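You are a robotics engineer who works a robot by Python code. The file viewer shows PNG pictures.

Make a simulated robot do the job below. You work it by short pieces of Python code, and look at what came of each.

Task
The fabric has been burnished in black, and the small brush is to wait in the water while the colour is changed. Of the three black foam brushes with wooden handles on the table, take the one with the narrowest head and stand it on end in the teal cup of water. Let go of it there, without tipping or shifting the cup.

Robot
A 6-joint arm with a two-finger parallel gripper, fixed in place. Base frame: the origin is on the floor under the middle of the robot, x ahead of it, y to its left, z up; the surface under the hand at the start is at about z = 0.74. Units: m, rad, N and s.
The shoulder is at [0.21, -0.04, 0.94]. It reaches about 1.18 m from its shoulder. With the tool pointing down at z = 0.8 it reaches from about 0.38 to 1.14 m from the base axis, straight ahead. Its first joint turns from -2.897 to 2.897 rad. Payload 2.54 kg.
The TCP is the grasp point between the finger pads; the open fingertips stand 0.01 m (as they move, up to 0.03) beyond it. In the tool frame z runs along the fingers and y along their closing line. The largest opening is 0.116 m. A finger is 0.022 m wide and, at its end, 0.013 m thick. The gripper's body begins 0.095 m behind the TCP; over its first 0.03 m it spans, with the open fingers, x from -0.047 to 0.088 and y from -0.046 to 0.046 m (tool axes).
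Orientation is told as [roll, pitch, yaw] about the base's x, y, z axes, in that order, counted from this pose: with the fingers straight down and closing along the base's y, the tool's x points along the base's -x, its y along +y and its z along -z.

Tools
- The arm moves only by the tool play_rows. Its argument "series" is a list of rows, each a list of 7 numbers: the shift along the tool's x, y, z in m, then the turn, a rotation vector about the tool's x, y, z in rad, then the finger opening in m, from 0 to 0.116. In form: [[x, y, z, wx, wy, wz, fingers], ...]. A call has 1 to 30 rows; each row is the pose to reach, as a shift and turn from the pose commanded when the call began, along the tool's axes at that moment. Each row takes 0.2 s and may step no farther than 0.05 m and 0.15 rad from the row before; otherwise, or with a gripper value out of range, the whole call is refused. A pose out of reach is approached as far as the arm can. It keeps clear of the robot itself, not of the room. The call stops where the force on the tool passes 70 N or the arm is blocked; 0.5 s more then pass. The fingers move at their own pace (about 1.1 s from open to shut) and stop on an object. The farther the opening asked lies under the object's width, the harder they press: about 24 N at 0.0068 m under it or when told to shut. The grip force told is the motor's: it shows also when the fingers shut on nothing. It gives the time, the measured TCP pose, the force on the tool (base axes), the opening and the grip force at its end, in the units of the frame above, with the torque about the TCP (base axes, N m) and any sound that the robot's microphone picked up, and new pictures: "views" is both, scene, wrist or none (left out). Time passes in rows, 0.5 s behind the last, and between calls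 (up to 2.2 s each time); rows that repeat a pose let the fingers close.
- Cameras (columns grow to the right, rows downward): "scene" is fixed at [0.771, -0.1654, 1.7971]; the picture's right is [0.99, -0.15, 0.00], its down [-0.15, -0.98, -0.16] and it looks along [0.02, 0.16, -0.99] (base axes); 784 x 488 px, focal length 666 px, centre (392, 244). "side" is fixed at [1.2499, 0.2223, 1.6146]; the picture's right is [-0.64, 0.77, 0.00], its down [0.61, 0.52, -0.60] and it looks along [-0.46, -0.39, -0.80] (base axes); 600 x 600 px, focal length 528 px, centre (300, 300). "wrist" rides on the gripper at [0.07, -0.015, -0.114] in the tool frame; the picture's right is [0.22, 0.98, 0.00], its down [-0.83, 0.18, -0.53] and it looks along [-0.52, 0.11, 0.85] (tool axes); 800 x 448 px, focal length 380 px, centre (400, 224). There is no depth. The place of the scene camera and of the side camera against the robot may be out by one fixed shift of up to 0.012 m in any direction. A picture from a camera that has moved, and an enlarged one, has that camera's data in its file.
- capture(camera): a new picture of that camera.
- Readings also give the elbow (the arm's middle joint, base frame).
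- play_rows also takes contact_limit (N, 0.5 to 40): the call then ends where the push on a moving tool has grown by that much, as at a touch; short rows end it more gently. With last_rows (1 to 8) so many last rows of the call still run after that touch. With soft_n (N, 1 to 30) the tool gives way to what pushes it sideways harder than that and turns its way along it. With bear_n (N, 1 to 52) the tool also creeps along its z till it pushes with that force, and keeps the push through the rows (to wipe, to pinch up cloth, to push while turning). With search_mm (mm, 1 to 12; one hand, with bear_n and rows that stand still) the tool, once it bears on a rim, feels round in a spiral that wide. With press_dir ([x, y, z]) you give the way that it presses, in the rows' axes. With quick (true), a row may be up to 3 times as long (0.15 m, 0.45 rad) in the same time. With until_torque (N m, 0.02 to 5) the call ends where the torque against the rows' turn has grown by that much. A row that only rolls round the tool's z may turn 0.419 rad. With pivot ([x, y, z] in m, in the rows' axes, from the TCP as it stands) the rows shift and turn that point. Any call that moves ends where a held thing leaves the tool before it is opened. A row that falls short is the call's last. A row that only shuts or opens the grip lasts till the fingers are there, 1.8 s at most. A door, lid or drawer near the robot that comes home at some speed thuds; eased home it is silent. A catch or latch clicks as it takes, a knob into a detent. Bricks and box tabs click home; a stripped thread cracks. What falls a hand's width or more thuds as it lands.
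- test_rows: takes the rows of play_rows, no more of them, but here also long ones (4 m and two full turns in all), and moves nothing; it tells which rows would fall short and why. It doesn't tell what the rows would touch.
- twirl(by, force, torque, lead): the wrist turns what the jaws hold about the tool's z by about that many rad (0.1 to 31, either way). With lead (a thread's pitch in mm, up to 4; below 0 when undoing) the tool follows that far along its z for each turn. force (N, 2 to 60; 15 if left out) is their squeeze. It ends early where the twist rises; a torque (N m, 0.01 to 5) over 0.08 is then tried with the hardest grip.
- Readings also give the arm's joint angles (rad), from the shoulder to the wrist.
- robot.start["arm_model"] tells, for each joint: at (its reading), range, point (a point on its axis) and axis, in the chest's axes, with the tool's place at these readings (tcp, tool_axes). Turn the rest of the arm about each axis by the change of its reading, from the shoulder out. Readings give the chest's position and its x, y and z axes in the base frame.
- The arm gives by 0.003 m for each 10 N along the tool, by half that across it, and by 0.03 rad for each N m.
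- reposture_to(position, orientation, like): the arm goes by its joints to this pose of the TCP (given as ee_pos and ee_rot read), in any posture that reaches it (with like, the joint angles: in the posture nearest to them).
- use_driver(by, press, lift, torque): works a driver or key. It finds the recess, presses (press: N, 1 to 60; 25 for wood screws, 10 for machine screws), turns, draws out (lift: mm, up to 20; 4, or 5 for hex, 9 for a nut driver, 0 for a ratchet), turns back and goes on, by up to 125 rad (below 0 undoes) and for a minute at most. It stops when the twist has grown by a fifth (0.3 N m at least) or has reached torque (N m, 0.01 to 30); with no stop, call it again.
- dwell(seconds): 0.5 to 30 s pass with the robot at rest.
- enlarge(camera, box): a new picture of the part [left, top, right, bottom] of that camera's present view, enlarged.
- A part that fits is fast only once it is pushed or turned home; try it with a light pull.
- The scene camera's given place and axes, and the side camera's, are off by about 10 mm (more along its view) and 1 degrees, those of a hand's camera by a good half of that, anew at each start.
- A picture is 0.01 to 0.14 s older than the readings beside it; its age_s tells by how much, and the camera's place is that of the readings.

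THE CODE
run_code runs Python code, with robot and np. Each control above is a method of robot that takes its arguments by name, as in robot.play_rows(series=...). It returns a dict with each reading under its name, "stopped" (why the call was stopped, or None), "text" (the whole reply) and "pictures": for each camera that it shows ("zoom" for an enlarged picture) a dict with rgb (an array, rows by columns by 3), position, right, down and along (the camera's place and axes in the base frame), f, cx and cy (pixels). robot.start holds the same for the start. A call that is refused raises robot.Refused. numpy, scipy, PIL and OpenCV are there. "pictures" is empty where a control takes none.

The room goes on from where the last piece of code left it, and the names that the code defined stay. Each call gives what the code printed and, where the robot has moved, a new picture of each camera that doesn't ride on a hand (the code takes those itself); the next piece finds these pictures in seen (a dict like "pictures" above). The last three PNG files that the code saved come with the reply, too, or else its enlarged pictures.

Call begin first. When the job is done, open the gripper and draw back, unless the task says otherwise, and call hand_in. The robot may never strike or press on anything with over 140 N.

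Request:
begin()

```text
The code runs in /workdir/runs/start0.
time: 0.0
ee_pos: [0.466, -0.1511, 1.1644]
ee_rot: [0.0, 0.0, -0.001]
ft_force: [-0.3, 0.4, -0.8]
wrist_torque: [0.0, -0.01, -0.02]
opening: 0.116
gripper_force: 0.0
joint angles: [0.407, -0.489, 0.0, 1.372, 0.0, 1.569, -0.407]
elbow: [0.0185, 0.044, 1.3322]
chest position: [0.2107, 0.0004, 0.9386]
chest axes: [[1.0, -0.0004, -0.0005], [0.0004, 1.0, 0.0003], [0.0005, -0.0003, 1.0]]
at 0 s; pictures: scene, side
```

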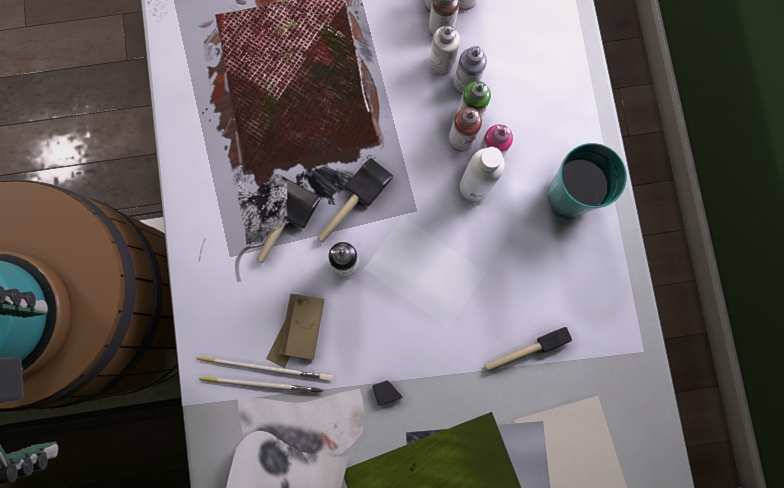

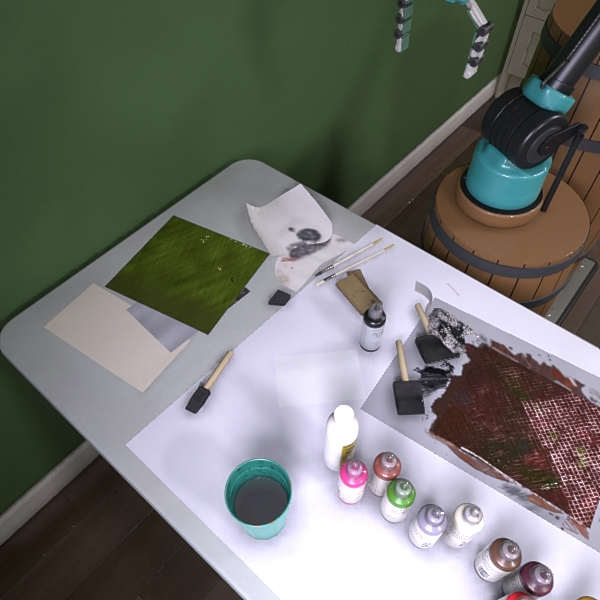

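```python
import pprint
from PIL import Image
s=robot.start
for k,v in s.items():
    if k!='pictures': print(k, v)
for k,p in s['pictures'].items():
    print(k,{a:b for a,b in p.items() if a!='rgb'})
z=robot.enlarge(camera='scene',box=[460,290,600,400])
Image.fromarray(z['pictures']['zoom']['rgb']).save('a.png')
z=robot.enlarge(camera='scene',box=[230,130,420,290])
Image.fromarray(z['pictures']['zoom']['rgb']).save('b.png')
w=robot.capture(camera='wrist')
print({a:b for a,b in w['pictures']['wrist'].items() if a!='rgb'})
Image.fromarray(w['pictures']['wrist']['rgb']).save('c.png')
```

```text
stopped None
text time: 0.0
ee_pos: [0.466, -0.1511, 1.1644]
ee_rot: [0.0, 0.0, -0.001]
ft_force: [-0.3, 0.4, -0.8]
wrist_torque: [0.0, -0.01, -0.02]
opening: 0.116
gripper_force: 0.0
joint angles: [0.407, -0.489, 0.0, 1.372, 0.0, 1.569, -0.407]
elbow: [0.0185, 0.044, 1.3322]
chest position: [0.2107, 0.0004, 0.9386]
chest axes: [[1.0, -0.0004, -0.0005], [0.0004, 1.0, 0.0003], [0.0005, -0.0003, 1.0]]
time 0.0
ee_pos [0.466, -0.1511, 1.1644]
ee_rot [0.0, 0.0, -0.001]
ft_force [-0.3, 0.4, -0.8]
wrist_torque [0.0, -0.01, -0.02]
opening 0.116
gripper_force 0.0
joint angles [0.407, -0.489, 0.0, 1.372, 0.0, 1.569, -0.407]
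elbow [0.0185, 0.044, 1.3322]
chest position [0.2107, 0.0004, 0.9386]
chest axes [[1.0, -0.0004, -0.0005], [0.0004, 1.0, 0.0003], [0.0005, -0.0003, 1.0]]
arm_model {'at': [0.40736, -0.48922, 0.0, 1.372, -0.00035, 1.56957, -0.40684], 'range': [[-2.86234, 2.86234], [-0.90757, 1.46608], [0.0, 0.0], [0.48869, 2.9147], [-2.86234, 2.86234], [-2.00713, 2.00713], [-3.00197, 3.00197]], 'point': [[-0.0004, -0.0398, -0.1592], [-0.0004, -0.0397, 0.0008], [-0.0581, -0.0148, 0.1187], [-0.1927, 0.0433, 0.3937], [0.1626, -0.11, 0.4718], [0.2544, -0.1497, 0.4719], [0.2545, -0.1497, 0.4069]], 'axis': [[0.0005, -0.0003, -1.0], [0.0, 0.0, 0.0], [0.0, 0.0, 0.0], [0.0, 0.0, 0.0], [0.9182, -0.3962, 0.0005], [0.3962, 0.9181, -0.0004], [0.0014, -0.0011, -1.0]], 'slides': [False, False, False, False, False, False, False], 'tcp': [0.2547, -0.1499, 0.2269], 'tool_axes': [[-1.0, 0.0007, -0.0014], [0.0006, 1.0, -0.0011], [0.0014, -0.0011, -1.0]]}
scene {'position': array([ 0.771 , -0.1654,  1.7971]), 'right': array([ 0.989 , -0.1477,  0.    ]), 'down': array([-0.1457, -0.9758, -0.1632]), 'along': array([ 0.0241,  0.1614, -0.9866]), 'f': 666.0, 'cx': 392.0, 'cy': 244.0, 'age_s': 0.031}
wrist {'position': array([ 0.3957, -0.1665,  1.2796]), 'right': array([-0.2121,  0.9772, -0.0023]), 'down': array([0.826 , 0.1805, 0.534 ]), 'along': array([ 0.5222,  0.1114, -0.8455]), 'f': 380.4, 'cx': 400.0, 'cy': 224.0, 'age_s': 0.03}
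side {'position': array([1.2499, 0.2223, 1.6146]), 'right': array([-0.6433,  0.7656,  0.    ]), 'down': array([ 0.6133,  0.5153, -0.5985]), 'along': array([-0.4582, -0.385 , -0.8011]), 'f': 528.0, 'cx': 300.0, 'cy': 300.0, 'age_s': 0.024}
{'position': array([ 0.3957, -0.1665,  1.2796]), 'right': array([-0.2121,  0.9772, -0.0023]), 'down': array([0.826 , 0.1805, 0.534 ]), 'along': array([ 0.5222,  0.1114, -0.8455]), 'f': 380.4, 'cx': 400.0, 'cy': 224.0, 'age_s': 0.03}
at 0 s; pictures: a.png, b.png, c.png
```

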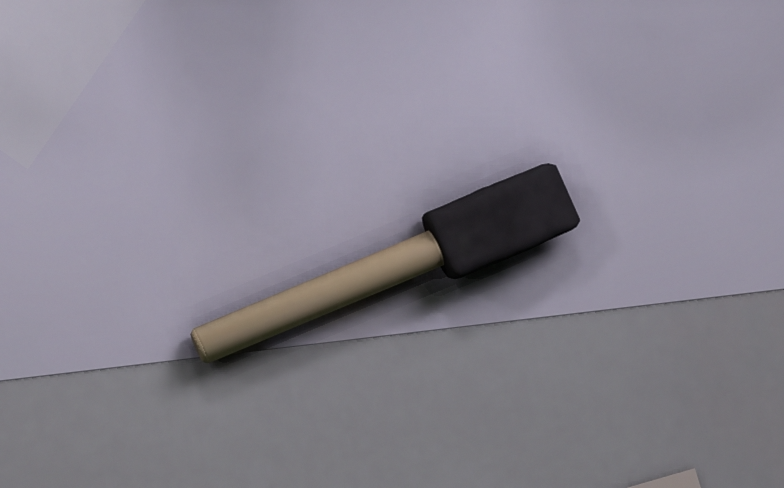

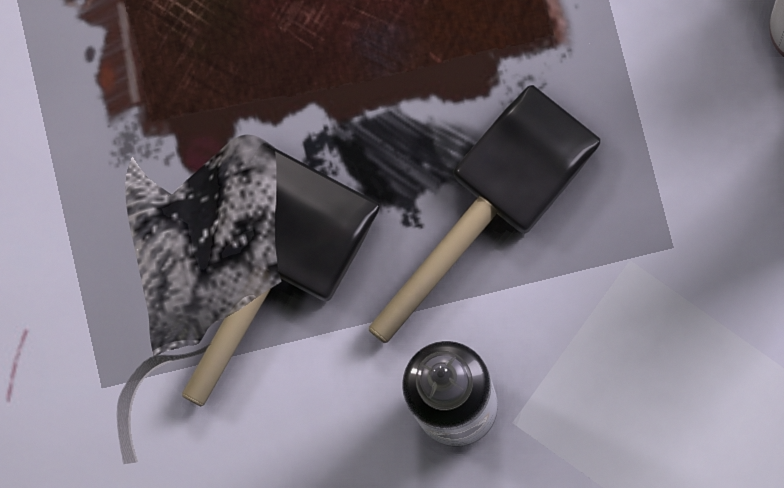

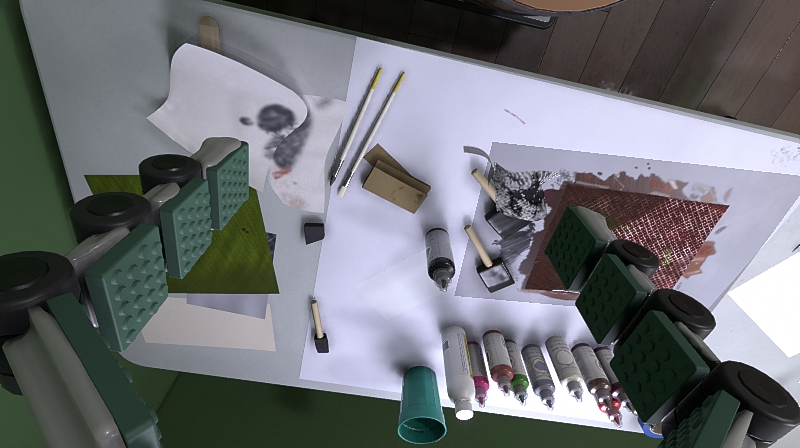

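```python
from scipy.spatial.transform import Rotation as Rot
import cv2
def ray(p,u,v):
    d=np.array(p['along'])+np.array(p['right'])*(u-p['cx'])/p['f']+np.array(p['down'])*(v-p['cy'])/p['f']
    return np.array(p['position']),d/np.linalg.norm(d)
def onz(p,u,v,z):
    o,d=ray(p,u,v); return o+d*(z-o[2])/d[2]
def proj(p,X):
    r=np.array(X)-np.array(p['position']); a=r@p['along']
    return np.array([p['cx']+p['f']*(r@p['right'])/a,p['cy']+p['f']*(r@p['down'])/a])
def tri(obs):
    A=np.zeros((3,3));b=np.zeros(3)
    for p,u,v in obs:
        o,d=ray(p,u,v);M=np.eye(3)-np.outer(d,d);A+=M;b+=M@o
    X=np.linalg.solve(A,b)
    return X,[np.linalg.norm((np.eye(3)-np.outer(ray(p,u,v)[1],ray(p,u,v)[1]))@(X-ray(p,u,v)[0])) for p,u,v in obs]
def zoom(cam,box,name=None):
    p=robot.enlarge(camera=cam,box=box)['pictures']['zoom']
    if name: Image.fromarray(p['rgb']).save(name)
    return p
zb_sc=zoom('scene',[460,290,600,400])
zb_si=zoom('side',[160,330,260,430],'a.png')
zc_sc=zoom('scene',[520,130,660,230],'b.png')
zc_si=zoom('side',[200,440,320,560],'c.png')
for p in (zb_sc,zb_si,zc_sc,zc_si): print(p['f'],p['cx'],p['cy'],p['rgb'].shape)
for uv in [(198,345),(435,248),(568,193),(422,215),(450,278)]: print(onz(zb_sc,*uv,0.75))
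```

```text
2954.7 -220.2 -204.1 (488, 784, 3)
3167.8 840.0 -180.0 (600, 600, 3)
3250.2 -574.2 556.3 (488, 784, 3)
2639.8 500.0 -700.0 (600, 600, 3)
[ 0.91206821 -0.20745913  0.75      ]
[ 0.99988163 -0.18678546  0.75      ]
[ 1.04960715 -0.17489401  0.75      ]
[ 0.99746992 -0.17484868  0.75      ]
[ 1.00316718 -0.19776419  0.75      ]
at 0 s; pictures: a.png, b.png, c.png
```

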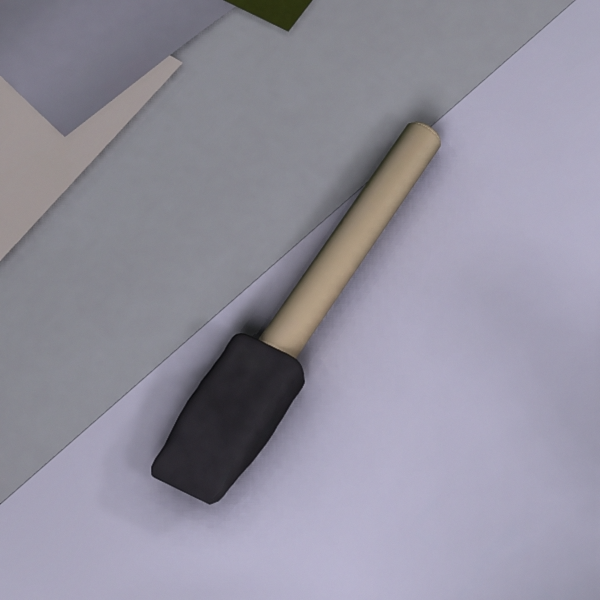

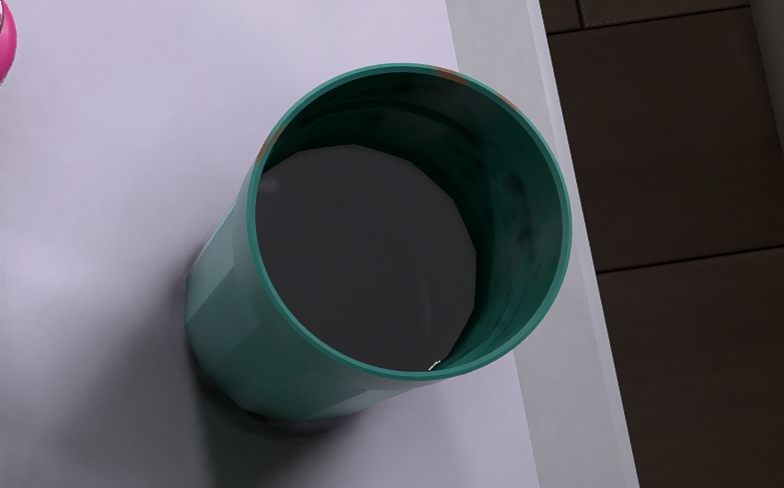

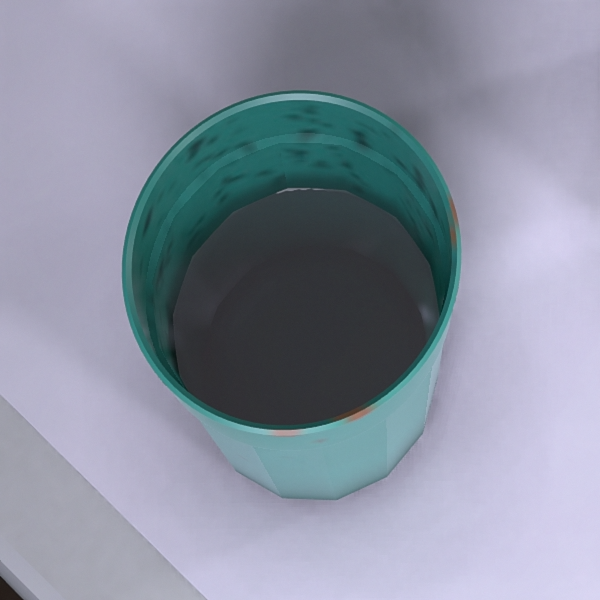

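```python
W0=w['pictures']['wrist']
print('handle end',tri([(zb_sc,198,345),(zb_si,425,133)]))
print('junction',tri([(zb_sc,435,248),(zb_si,280,348)]))
print('tip',tri([(zb_sc,568,193),(zb_si,183,488)]))
print('handle end',tri([(zb_sc,198,345),(zb_si,425,133),(W0,314,301)]))
print('rim',tri([(zc_sc,409,221),(zc_si,291,263)]))
print('rim',tri([(zc_sc,409,221),(zc_si,291,263),(W0,422,428)]))
X=tri([(zc_sc,409,221),(zc_si,291,263)])[0]
print(np.linalg.norm(onz(zc_sc,247,221,X[2])-onz(zc_sc,572,221,X[2])),np.linalg.norm(onz(zc_si,122,263,X[2])-onz(zc_si,461,263,X[2])))
print('base',onz(zc_sc,295,310,0.74),onz(zc_si,320,385,0.74))
```

```text
handle end (array([ 0.92168309, -0.21569456,  0.73125983]), [np.float64(0.010233014894451341), np.float64(0.01023301489445138)])
junction (array([ 1.00869263, -0.19333077,  0.73832726]), [np.float64(0.008764718995790914), np.float64(0.008764718995790902)])
tip (array([ 1.05936321, -0.1814899 ,  0.73854402]), [np.float64(0.009163416803009186), np.float64(0.00916341680300912)])
handle end (array([ 0.92426993, -0.21482881,  0.74496979]), [np.float64(0.013448301485195584), np.float64(0.008906062679716895), np.float64(0.006236945434352685)])
rim (array([1.10653355, 0.03823035, 0.85556812]), [np.float64(0.010230754336107038), np.float64(0.010230754336107154)])
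rim (array([1.10712034, 0.03604225, 0.85979543]), [np.float64(0.01254125184796009), np.float64(0.008224671348561786), np.float64(0.004914651611005275)])
0.09707971509064708 0.09561483319187614
base [1.09611527 0.04710524 0.74      ] [1.11437059 0.03402511 0.74      ]
at 0 s; pictures: none, as the robot has not moved
```

```python
R0=np.diag([-1.,1,-1])
def RofE(e): return Rot.from_euler('xyz',e).as_matrix()@R0
def EofR(R): return Rot.from_matrix(R@R0).as_euler('xyz')
last=robot.start
def pose(): return np.array(last['ee_pos']),RofE(last['ee_rot'])
def mkrows(p1,R1,g,step=0.03,astep=0.1,p0=None,Rs=None,hold=0):
    p,R=pose()
    d=R.T@(np.array(p1)-p); rv=Rot.from_matrix(R.T@R1).as_rotvec()
    n=max(1,int(np.ceil(max(np.linalg.norm(d)/step,np.linalg.norm(rv)/astep))))
    rows=[[*(d*(i/n)),*(rv*(i/n)),g] for i in range(1,n+1)]
    rows+= [rows[-1]]*hold
    return [[float(x) for x in r] for r in rows]
def show(r):
    print({k:r.get(k) for k in ('time','ee_pos','ee_rot','ft_force','wrist_torque','opening','gripper_force','joint angles','elbow','stopped')})
    extra=[l for l in r['text'].split('\n') if 'sound' in l.lower() or 'heard' in l.lower()]
    if extra: print(extra)
def move(p1,R1,g,step=0.03,astep=0.1,hold=0,**kw):
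    global last
    rows=mkrows(p1,R1,g,step,astep,hold=hold)
    assert len(rows)<=30,len(rows)
    last=robot.play_rows(series=rows,**kw); show(last); return last
def wrist(name=None):
    p=robot.capture(camera='wrist')['pictures']['wrist']
    if name: Image.fromarray(p['rgb']).save(name)
    return p
move([0.86,-0.22,1.0],RofE([0,0,0]),0.116)
W1=wrist('a.png')
move([0.90,-0.21,0.87],RofE([0,0,0]),0.116)
W2=wrist('b.png')
```

```text
{'time': 4.3, 'ee_pos': [0.8586, -0.2196, 1.0013], 'ee_rot': [0.0, 0.0, -0.001], 'ft_force': [0.0, 0.3, -0.4], 'wrist_torque': [0.02, 0.03, -0.03], 'opening': 0.116, 'gripper_force': 0.0, 'joint angles': [0.271, 0.436, 0.0, 1.813, 0.0, 1.571, -0.269], 'elbow': [0.3923, -0.0911, 1.3427], 'stopped': None}
{'time': 5.7, 'ee_pos': [0.9015, -0.2107, 0.8708], 'ee_rot': [0.0, 0.002, -0.001], 'ft_force': [0.1, 1.0, 0.4], 'wrist_torque': [0.02, 0.0, 0.0], 'opening': 0.116, 'gripper_force': 0.0, 'joint angles': [0.241, 0.627, 0.0, 2.053, 0.0, 1.571, -0.241], 'elbow': [0.4661, -0.1012, 1.3031], 'stopped': None}
at 6 s; pictures: scene, side, a.png, b.png
```

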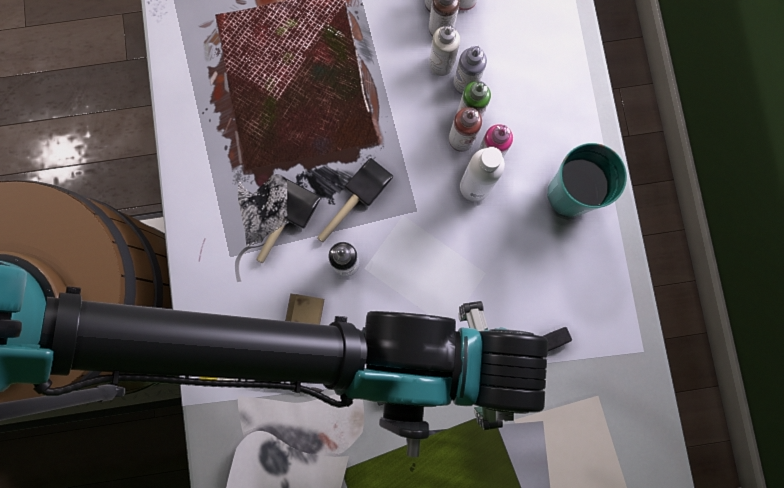

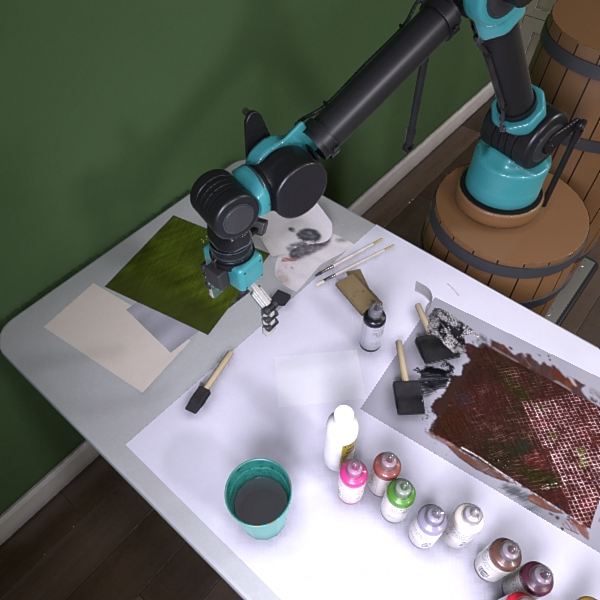

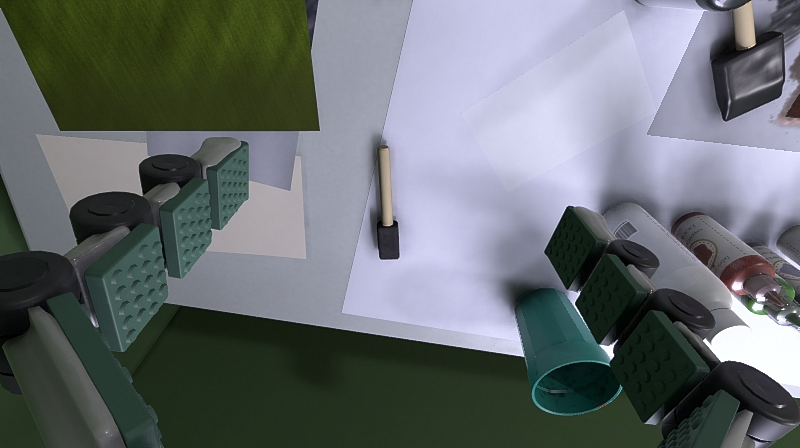

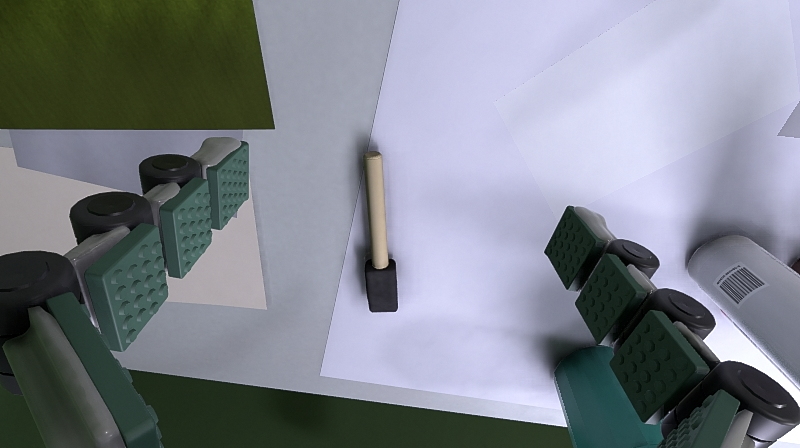

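```python
z2=zoom('wrist',[300,130,460,330],'a.png')
p,R=pose()
move(p,R,0.013,hold=5)
W3=wrist('b.png')
z3=zoom('side',[190,240,300,350],'c.png')
```

```text
{'time': 8.2, 'ee_pos': [0.9012, -0.2111, 0.8712], 'ee_rot': [0.002, -0.002, -0.001], 'ft_force': [-0.6, -0.2, -0.5], 'wrist_torque': [0.02, 0.03, 0.01], 'opening': 0.0129, 'gripper_force': 0.0, 'joint angles': [0.243, 0.625, 0.0, 2.053, 0.002, 1.569, -0.241], 'elbow': [0.4646, -0.1029, 1.3018], 'stopped': None}
at 8 s; pictures: scene, side, a.png, b.png, c.png
```

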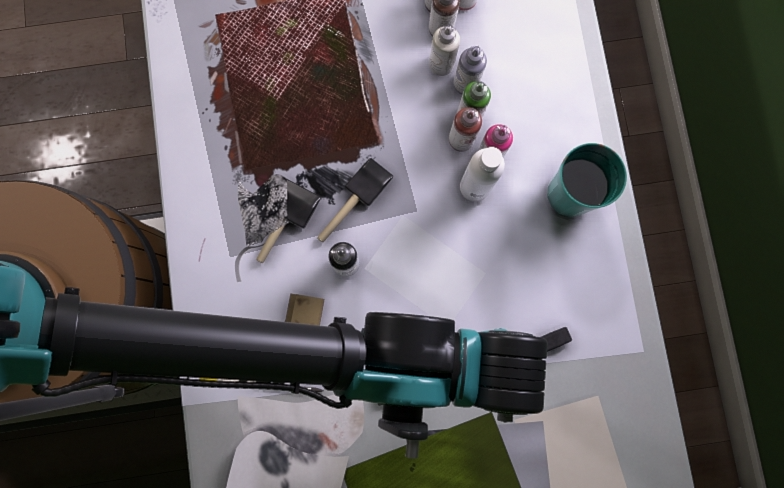

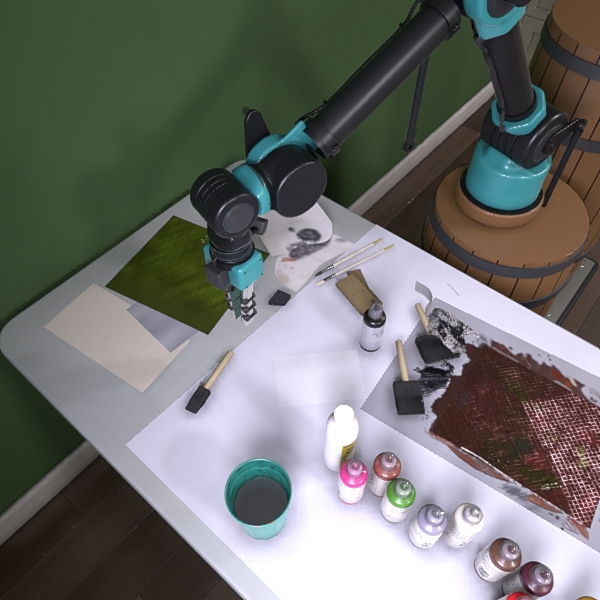

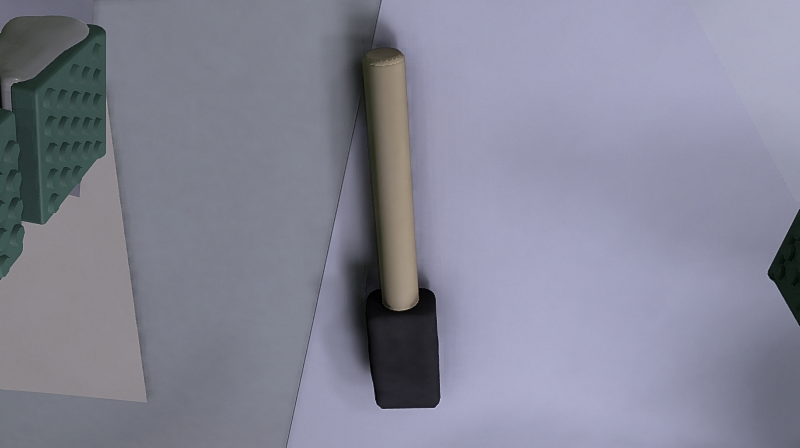

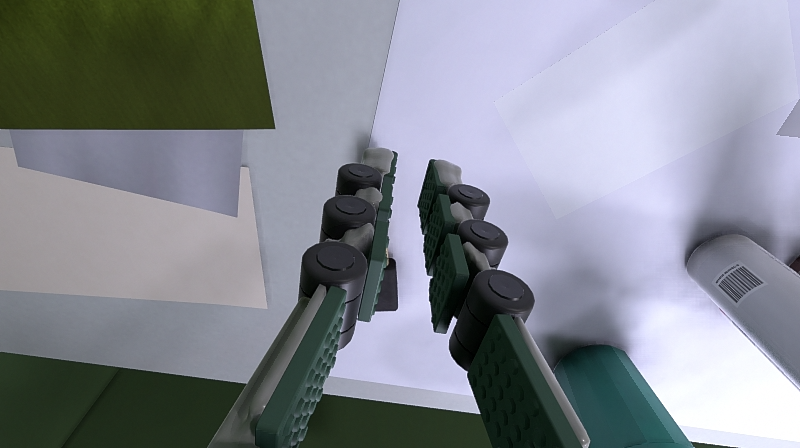

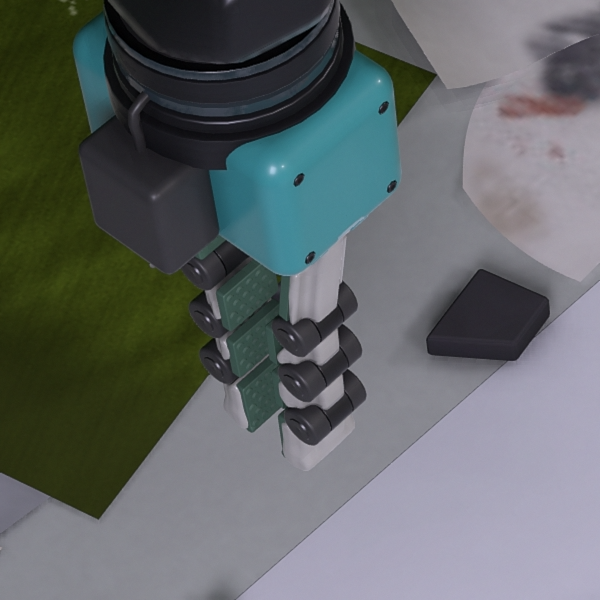

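```python
p,R=pose()
def tool_on_plane(P,u,v,ax,val,p,R):
    o,d=ray(P,u,v); o=R.T@(o-p); d=R.T@d
    return o+d*(val-o[ax])/d[ax]
for uv in [(397,152),(431,159)]: print(tool_on_plane(W3,*uv,0,0.011,p,R))
print(tool_on_plane(W3,419,204,0,-0.011,p,R))
print('open',[tool_on_plane(W2,*uv,0,0.011,p,R) for uv in [(248,142),(569,206)]], [tool_on_plane(W2,*uv,0,-0.011,p,R) for uv in [(248,197),(544,251)]])
print('handle end',tri([(z2,384,57),(W1,384,148),(W0,314,301)]))
print('tip',tri([(z2,408,407),(W1,389,259),(W0,322,352)]))
print('paper corner',tri([(W2,320,376),(W1,342,313),(W0,300,379)]))
print('green corner',tri([(W2,274,129),(W1,319,131),(W0,279,293)]))
print('beige corner',tri([(W2,267,309),(W1,306,259),(W0,275,351)]))
print('rim',tri([(W1,577,388),(W0,422,428)]))
for uv in [(384,57),(401,300),(408,407)]: print(onz(z2,*uv,0.747))
```

```text
[ 0.011      -0.00260998  0.04030693]
[0.011      0.01244927 0.04039058]
[-0.011       0.01249438  0.03893694]
open [array([ 0.011     , -0.05964975,  0.02140818]), array([0.011     , 0.06980955, 0.02243347])] [array([-0.011     , -0.05859288,  0.01869905]), array([-0.011     ,  0.06750938,  0.0197195 ])]
handle end (array([ 0.92874212, -0.22142066,  0.74623745]), [np.float64(0.0017731704478467654), np.float64(0.0005342158543643528), np.float64(0.0021695606720482205)])
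tip (array([ 1.06150827, -0.18933003,  0.75379689]), [np.float64(0.0005590240657379625), np.float64(0.00031175248825909553), np.float64(0.0007669746110615528)])
paper corner (array([ 1.17543846, -0.23125776,  0.74252366]), [np.float64(0.0023293708690165916), np.float64(0.0015411359954520213), np.float64(0.003802802759983099)])
green corner (array([ 0.9253747 , -0.28789467,  0.74415456]), [np.float64(0.0012519467687841493), np.float64(0.0012245645266039087), np.float64(0.0020096273710458294)])
beige corner (array([ 1.08678531, -0.28682737,  0.74791401]), [np.float64(0.001427197058894877), np.float64(0.0007583034625759014), np.float64(0.0013881686467993096)])
rim (array([1.10979672, 0.03187529, 0.86049669]), [np.float64(3.14147529511165e-06), np.float64(3.141475295158225e-06)])
[ 0.92766909 -0.2230615   0.747     ]
[ 1.0165348  -0.20101455  0.747     ]
[ 1.06756267 -0.18854879  0.747     ]
at 8 s; pictures: none, as the robot has not moved
```

```python
views=[(W0,np.array(robot.start['ee_pos']),RofE(robot.start['ee_rot'])),(W1,np.array([0.8586,-0.2196,1.0013]),RofE([0,0,-0.001])),(W2,np.array([0.9015,-0.2107,0.8708]),RofE([0,0.002,-0.001]))]
az=0.2424; th=np.radians(40)
Rg=RofE([0,-th,az])
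print(Rg)
b=np.array([np.cos(az),np.sin(az),0])
E=np.array([0.934,-0.226,0.747])
corner_t=np.array([0.011,0,0.027])
def tcp_for_corner(c,R): return c-R@corner_t
c=E+0.014*b; c[2]=0.742
pg=tcp_for_corner(c,Rg); print(pg)
print(robot.test_rows(series=mkrows(pg+[0,0,0.06],Rg,0.045))['text'])
move(pg+[0,0,0.06],Rg,0.045,step=0.02,astep=0.07,hold=2)
W4=wrist('a.png'); views.append((W4,*pose()))
z4=zoom('side',[160,260,320,420],'b.png')
```

```text
[[-7.43648898e-01 -2.40033151e-01  6.23995516e-01]
 [-1.83876061e-01  9.70764692e-01  1.54290335e-01]
 [-6.42787610e-01  1.38777878e-17 -7.66044443e-01]]
[ 0.93892296 -0.22478274  0.76975386]
every row is in reach
{'time': 10.9, 'ee_pos': [0.9388, -0.2236, 0.8284], 'ee_rot': [-0.004, -0.691, 0.244], 'ft_force': [0.4, 0.6, -1.2], 'wrist_torque': [0.02, -0.05, -0.01], 'opening': 0.0449, 'gripper_force': 0.0, 'joint angles': [0.365, 0.592, 0.0, 2.395, 0.438, 1.018, -0.735], 'elbow': [0.4431, -0.1311, 1.3108], 'stopped': None}
at 11 s; pictures: scene, side, a.png, b.png
```

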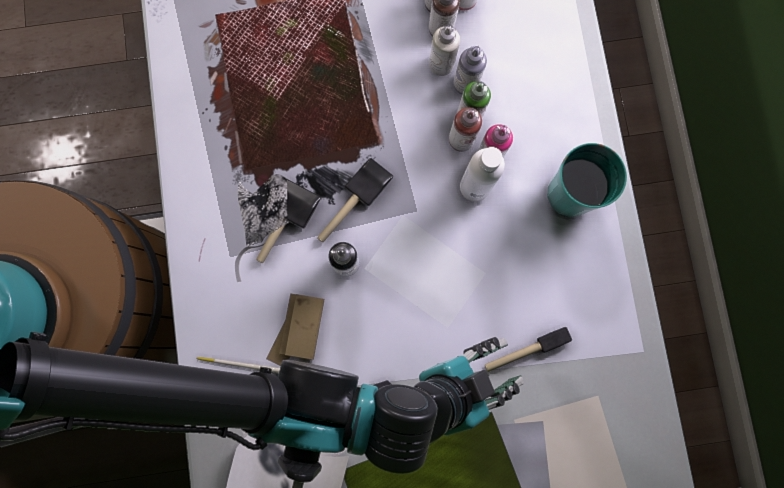

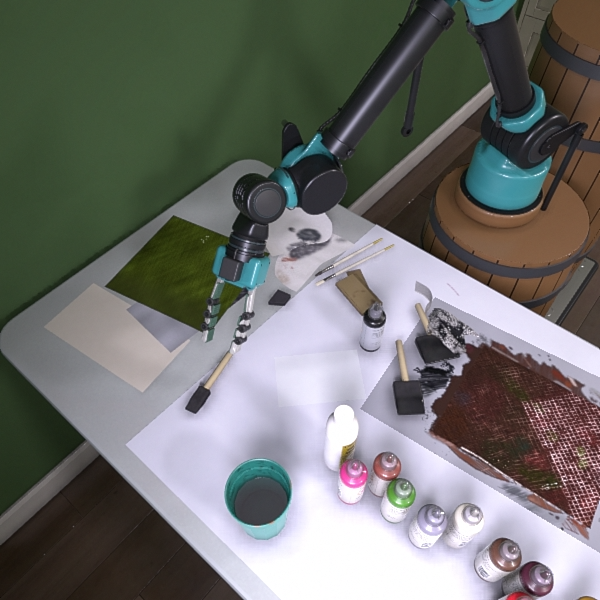

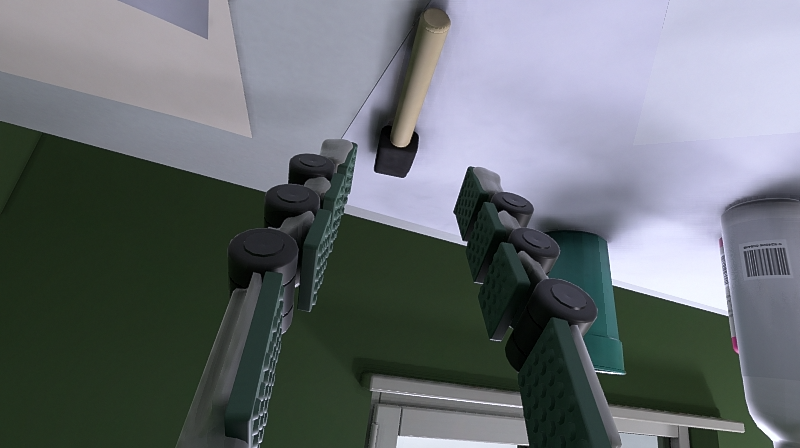

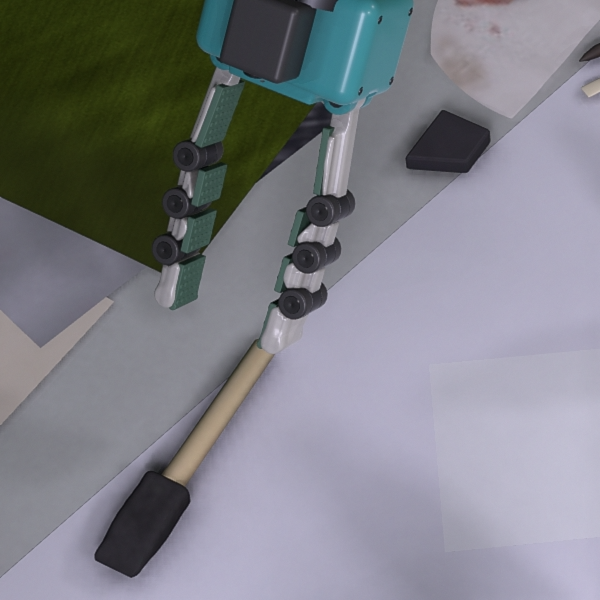

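```python
from scipy.optimize import least_squares
def corr(P,R,x):
    Q=dict(P); dR=R@Rot.from_rotvec(x[3:6]).as_matrix()@R.T
    Q['position']=np.array(P['position'])+R@x[:3]
    for k in ('right','down','along'): Q[k]=dR@np.array(P[k])
    return Q
V={0:views[0],1:views[1],2:views[2],4:views[3],'z2':(z2,*views[2][1:])}
pts={'beige':{0:(275,351),1:(306,259),2:(267,309),4:(252,138)},
'paper':{0:(300,379),1:(342,313),2:(320,376)},
'green':{0:(279,293),1:(319,131),2:(274,129)},
'blue':{0:(268,319),1:(291,190),2:(237,217),4:(208,39)},
'end':{0:(314,301),1:(384,148),'z2':(384,57),4:(435,19)},
'tip':{0:(322,352),1:(389,259),'z2':(408,407)},
'sheet':{1:(511,190),2:(557,219),4:(634,145)},
'grey':{0:(454,296),1:(647,135),2:(777,136)}}
names=list(pts)
fing=[(0.116,[((248,142),1,-1),((569,206),1,1),((248,197),-1,-1),((544,251),-1,1)]),(0.045,[((357,144),1,-1),((470,166),1,1),((454,212),-1,1)]),(0.013,[((397,152),1,-1),((431,159),1,1),((419,204),-1,1)])]
def res(x):
    r=list(x[:3]/0.005)+list(x[3:6]/0.01)
    for i,n in enumerate(names):
        X=x[10+3*i:13+3*i]
        for k,uv in pts[n].items():
            P,p,R=V[k]; r+=list((proj(corr(P,R,x),X)-uv)/(P['f']/380)/1.0)
    P,p,R=V[2]
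    for j,(g,L) in enumerate(fing):
        for uv,sx,sy in L:
            r+=list((proj(corr(P,R,x),p+R@np.array([sx*0.0105,sy*(g/2+x[9]),x[6+j]]))-uv)/2)
    r.append(x[9]/0.001)
    return np.array(r)
x0=np.r_[np.zeros(6),0.01,0.025,0.027,0,np.concatenate([tri([(V[k][0],*uv) for k,uv in pts[n].items()])[0] for n in names])]
sol=least_squares(res,x0,x_scale=0.01); xc=sol.x
np.set_printoptions(precision=4,suppress=True)
print(xc[:10],np.sqrt(np.mean(sol.fun**2)))
for i,n in enumerate(names): print(n,xc[10+3*i:13+3*i])
C=lambda k: corr(V[k][0],V[k][2],xc)
print('rim',tri([(C(1),577,388),(C(0),422,428)]))
print('junction',tri([(C('z2'),401,297),(C(4),401,138)]))
```

```text
[-0.0067 -0.0012 -0.004   0.005   0.0027  0.0089  0.0045  0.023   0.0233
  0.0003] 0.6100331197268387
beige [ 1.097  -0.2941  0.7459]
paper [ 1.1775 -0.2388  0.7476]
green [ 0.9324 -0.2937  0.7434]
blue [ 1.0057 -0.3186  0.7449]
end [ 0.9353 -0.2267  0.7478]
tip [ 1.0643 -0.1952  0.7601]
sheet [ 0.9575 -0.0814  0.7441]
grey [0.8672 0.0294 0.748 ]
rim (array([1.1113, 0.0209, 0.8663]), [np.float64(0.0012231127372664488), np.float64(0.0012231127372663033)])
junction (array([ 1.0191, -0.2057,  0.7536]), [np.float64(0.00013977108717582866), np.float64(0.0001397710871757758)])
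at 11 s; pictures: none, as the robot has not moved
```

```python
az=np.arctan2(-0.2057+0.2267,1.0191-0.9353); print(az)
Rg=RofE([0,-th,az]); b=np.array([np.cos(az),np.sin(az),0])
E=np.array([0.9353,-0.2267,0.748])
corner_t=np.array([0.011,0,0.025])
c=E+0.015*b; c[2]=0.743
pg=tcp_for_corner(c,Rg); print(pg)
move(pg+[0,0,0.014],Rg,0.035,step=0.008,hold=2,contact_limit=5)
W5=wrist('a.png'); views.append((W5,*pose()))
z5=zoom('side',[170,300,280,420],'b.png')
z6=zoom('scene',[450,310,590,410],'c.png')
```

```text
0.2455401453811671
[ 0.9424 -0.2249  0.7692]
{'time': 13.3, 'ee_pos': [0.942, -0.2242, 0.7837], 'ee_rot': [0.004, -0.702, 0.245], 'ft_force': [-0.2, 0.5, -0.3], 'wrist_torque': [-0.03, 0.02, 0.01], 'opening': 0.0348, 'gripper_force': 0.0, 'joint angles': [0.368, 0.681, 0.0, 2.489, 0.456, 1.016, -0.747], 'elbow': [0.4708, -0.1438, 1.2856], 'stopped': None}
at 13 s; pictures: scene, side, a.png, b.png, c.png
```

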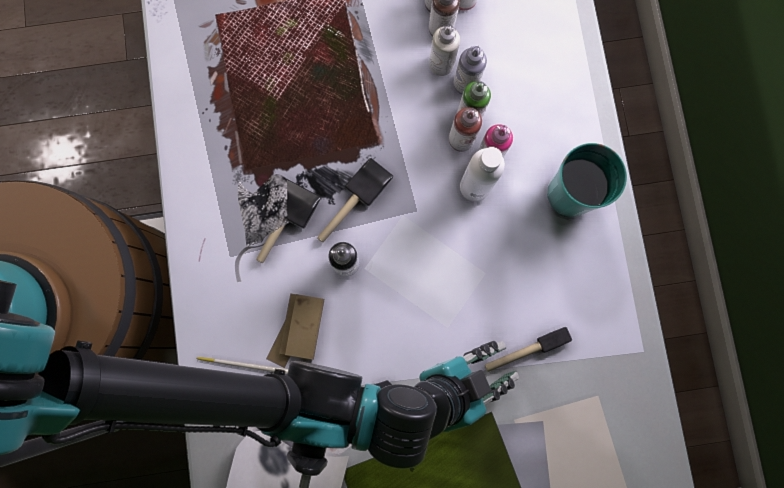

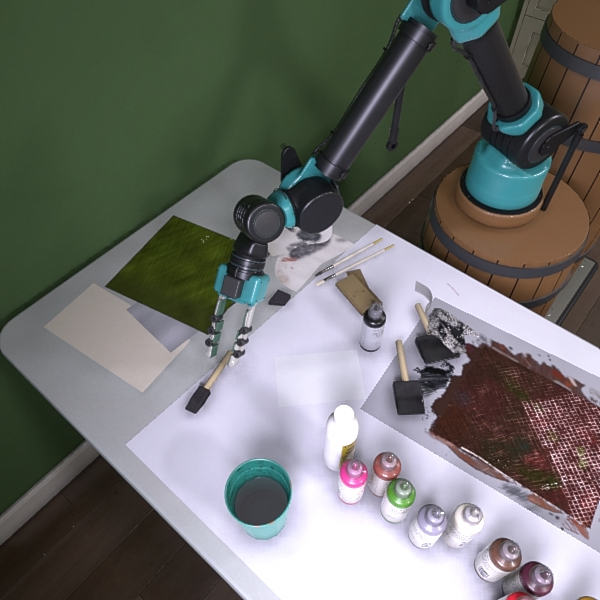

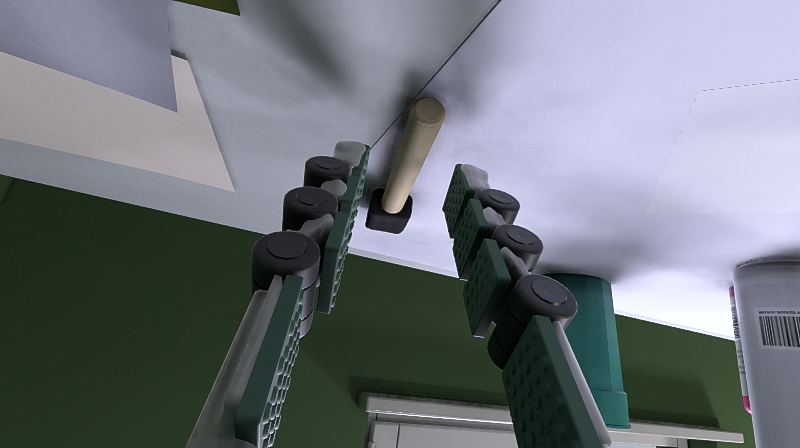

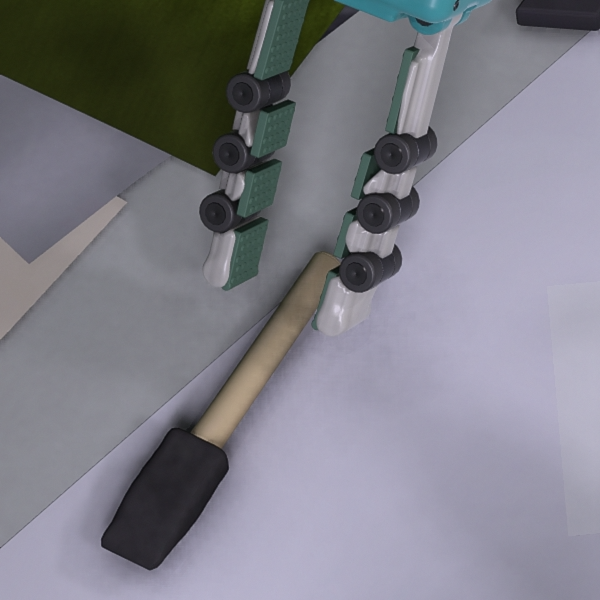

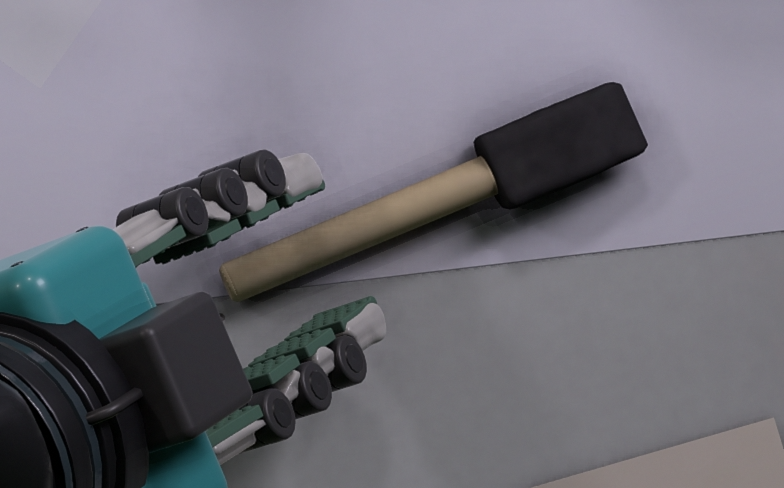

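```python
move(pg+[0,0,-0.008]-0.001*b,Rg,0.035,step=0.0015,contact_limit=3)
print(last['text'])
W6=wrist('a.png')
```

```text
{'time': 16.2, 'ee_pos': [0.9412, -0.2236, 0.7708], 'ee_rot': [0.004, -0.702, 0.245], 'ft_force': [0.1, 0.1, -0.7], 'wrist_torque': [0.03, 0.03, -0.02], 'opening': 0.0348, 'gripper_force': 0.0, 'joint angles': [0.367, 0.703, 0.0, 2.517, 0.456, 1.016, -0.745], 'elbow': [0.4787, -0.1432, 1.2808], 'stopped': "stopped in row 12: the force on the tool changed by as much as was asked; the commanded pose now lies on the row's line, as far along as the tool got"}
time: 16.2
ee_pos: [0.9412, -0.2236, 0.7708]
ee_rot: [0.004, -0.702, 0.245]
ft_force: [0.1, 0.1, -0.7]
wrist_torque: [0.03, 0.03, -0.02]
opening: 0.0348
gripper_force: 0.0
joint angles: [0.367, 0.703, 0.0, 2.517, 0.456, 1.016, -0.745]
elbow: [0.4787, -0.1432, 1.2808]
joints allow a turn about the tool's z of: [3.665, -2.269]
chest position: [0.2112, 0.0, 0.9385]
chest axes: [[1.0, 0.0, -0.001], [0.0, 1.0, 0.0009], [0.001, -0.0009, 1.0]]
stopped in row 12: the force on the tool changed by as much as was asked; the commanded pose now lies on the row's line, as far along as the tool got
at 16 s; pictures: scene, side, a.png
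```

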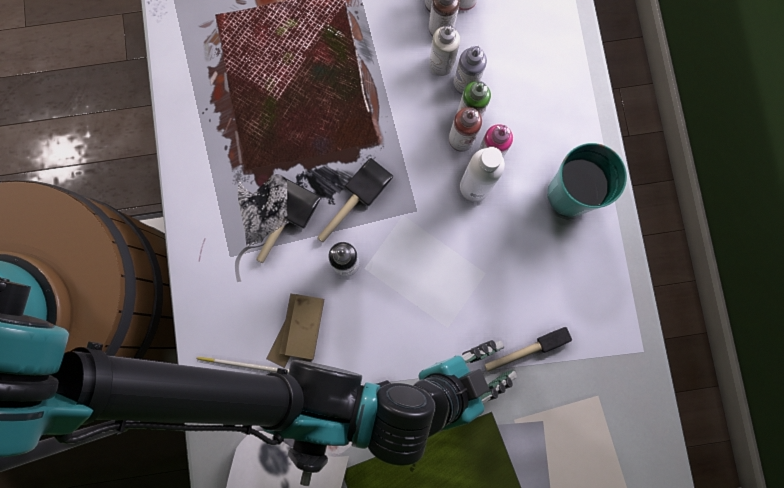

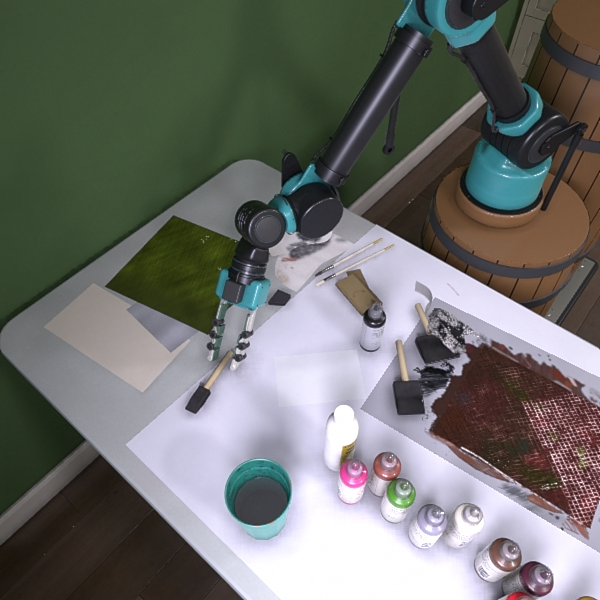

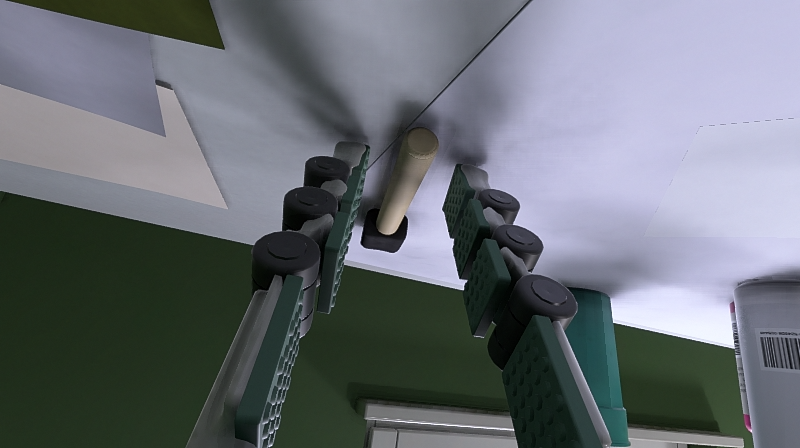

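```python
def rows(rs,**kw):
    global last
    last=robot.play_rows(series=[[float(x) for x in r] for r in rs],**kw); show(last); return last
p,R=pose()
u=R.T@np.array([0,0,0.0005])
rows([[*u,0,0,0,0.022],[*u,0,0,0,0.016],[*u,0,0,0,0.004],[*u,0,0,0,0.004],[*u,0,0,0,0.004],[*u,0,0,0,0.004]])
W7=wrist('a.png'); pgrasp,Rgrasp=pose()
z7=zoom('side',[170,300,280,420],'b.png')
```

```text
{'time': 18.2, 'ee_pos': [0.9419, -0.223, 0.7709], 'ee_rot': [-0.004, -0.694, 0.249], 'ft_force': [-0.3, 0.6, -0.3], 'wrist_torque': [0.02, 0.01, 0.01], 'opening': 0.0129, 'gripper_force': 18.8, 'joint angles': [0.367, 0.702, 0.0, 2.512, 0.447, 1.018, -0.744], 'elbow': [0.4802, -0.1399, 1.2793], 'stopped': None}
at 18 s; pictures: scene, side, a.png, b.png
```

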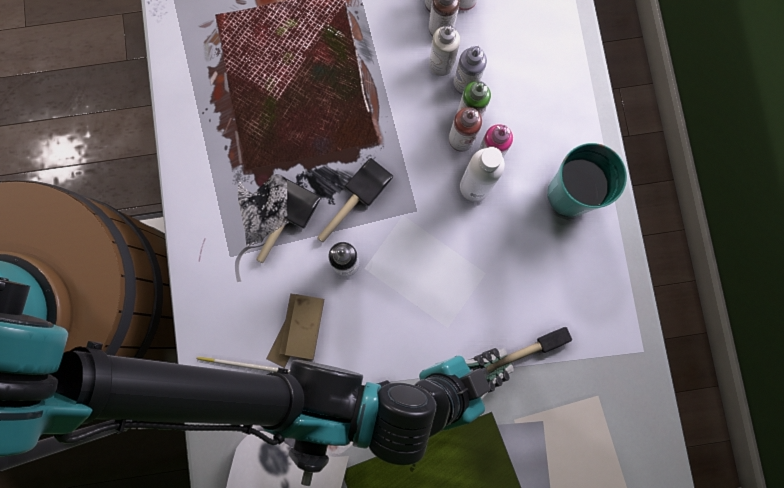

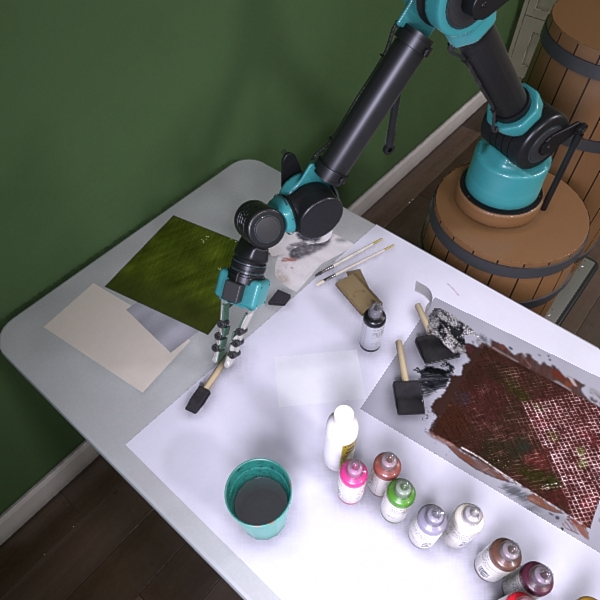

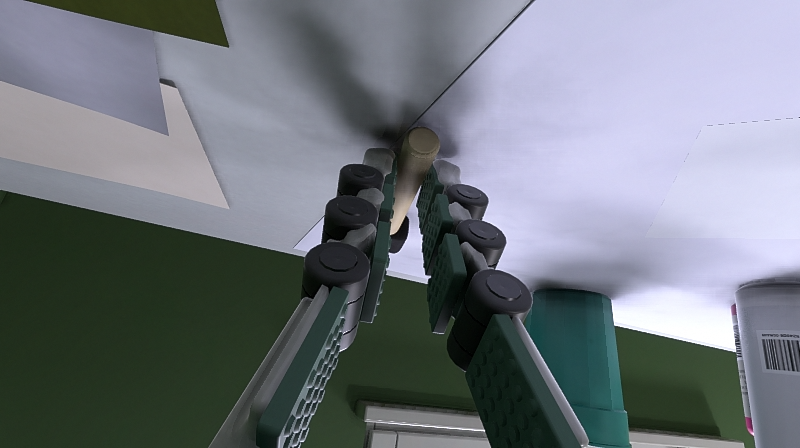

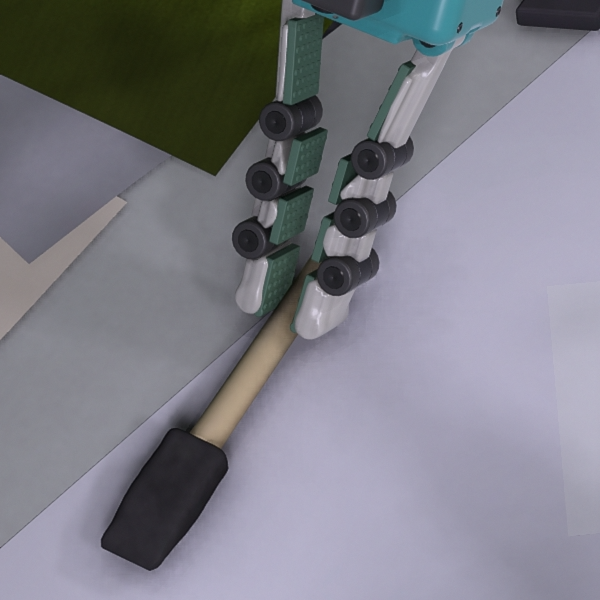

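```python
G=0.003
move(pgrasp+[0,0,0.04],Rgrasp,G,step=0.006,hold=1)
W8=wrist('a.png'); views.append((W8,*pose()))
z8=zoom('side',[160,280,280,420],'b.png')
```

```text
{'time': 20.0, 'ee_pos': [0.9411, -0.2237, 0.8108], 'ee_rot': [-0.007, -0.702, 0.251], 'ft_force': [0.4, -0.8, 0.2], 'wrist_torque': [-0.03, -0.03, -0.05], 'opening': 0.0129, 'gripper_force': 19.3, 'joint angles': [0.365, 0.63, 0.0, 2.435, 0.449, 1.012, -0.745], 'elbow': [0.4545, -0.1325, 1.3002], 'stopped': None}
at 20 s; pictures: scene, side, a.png, b.png
```

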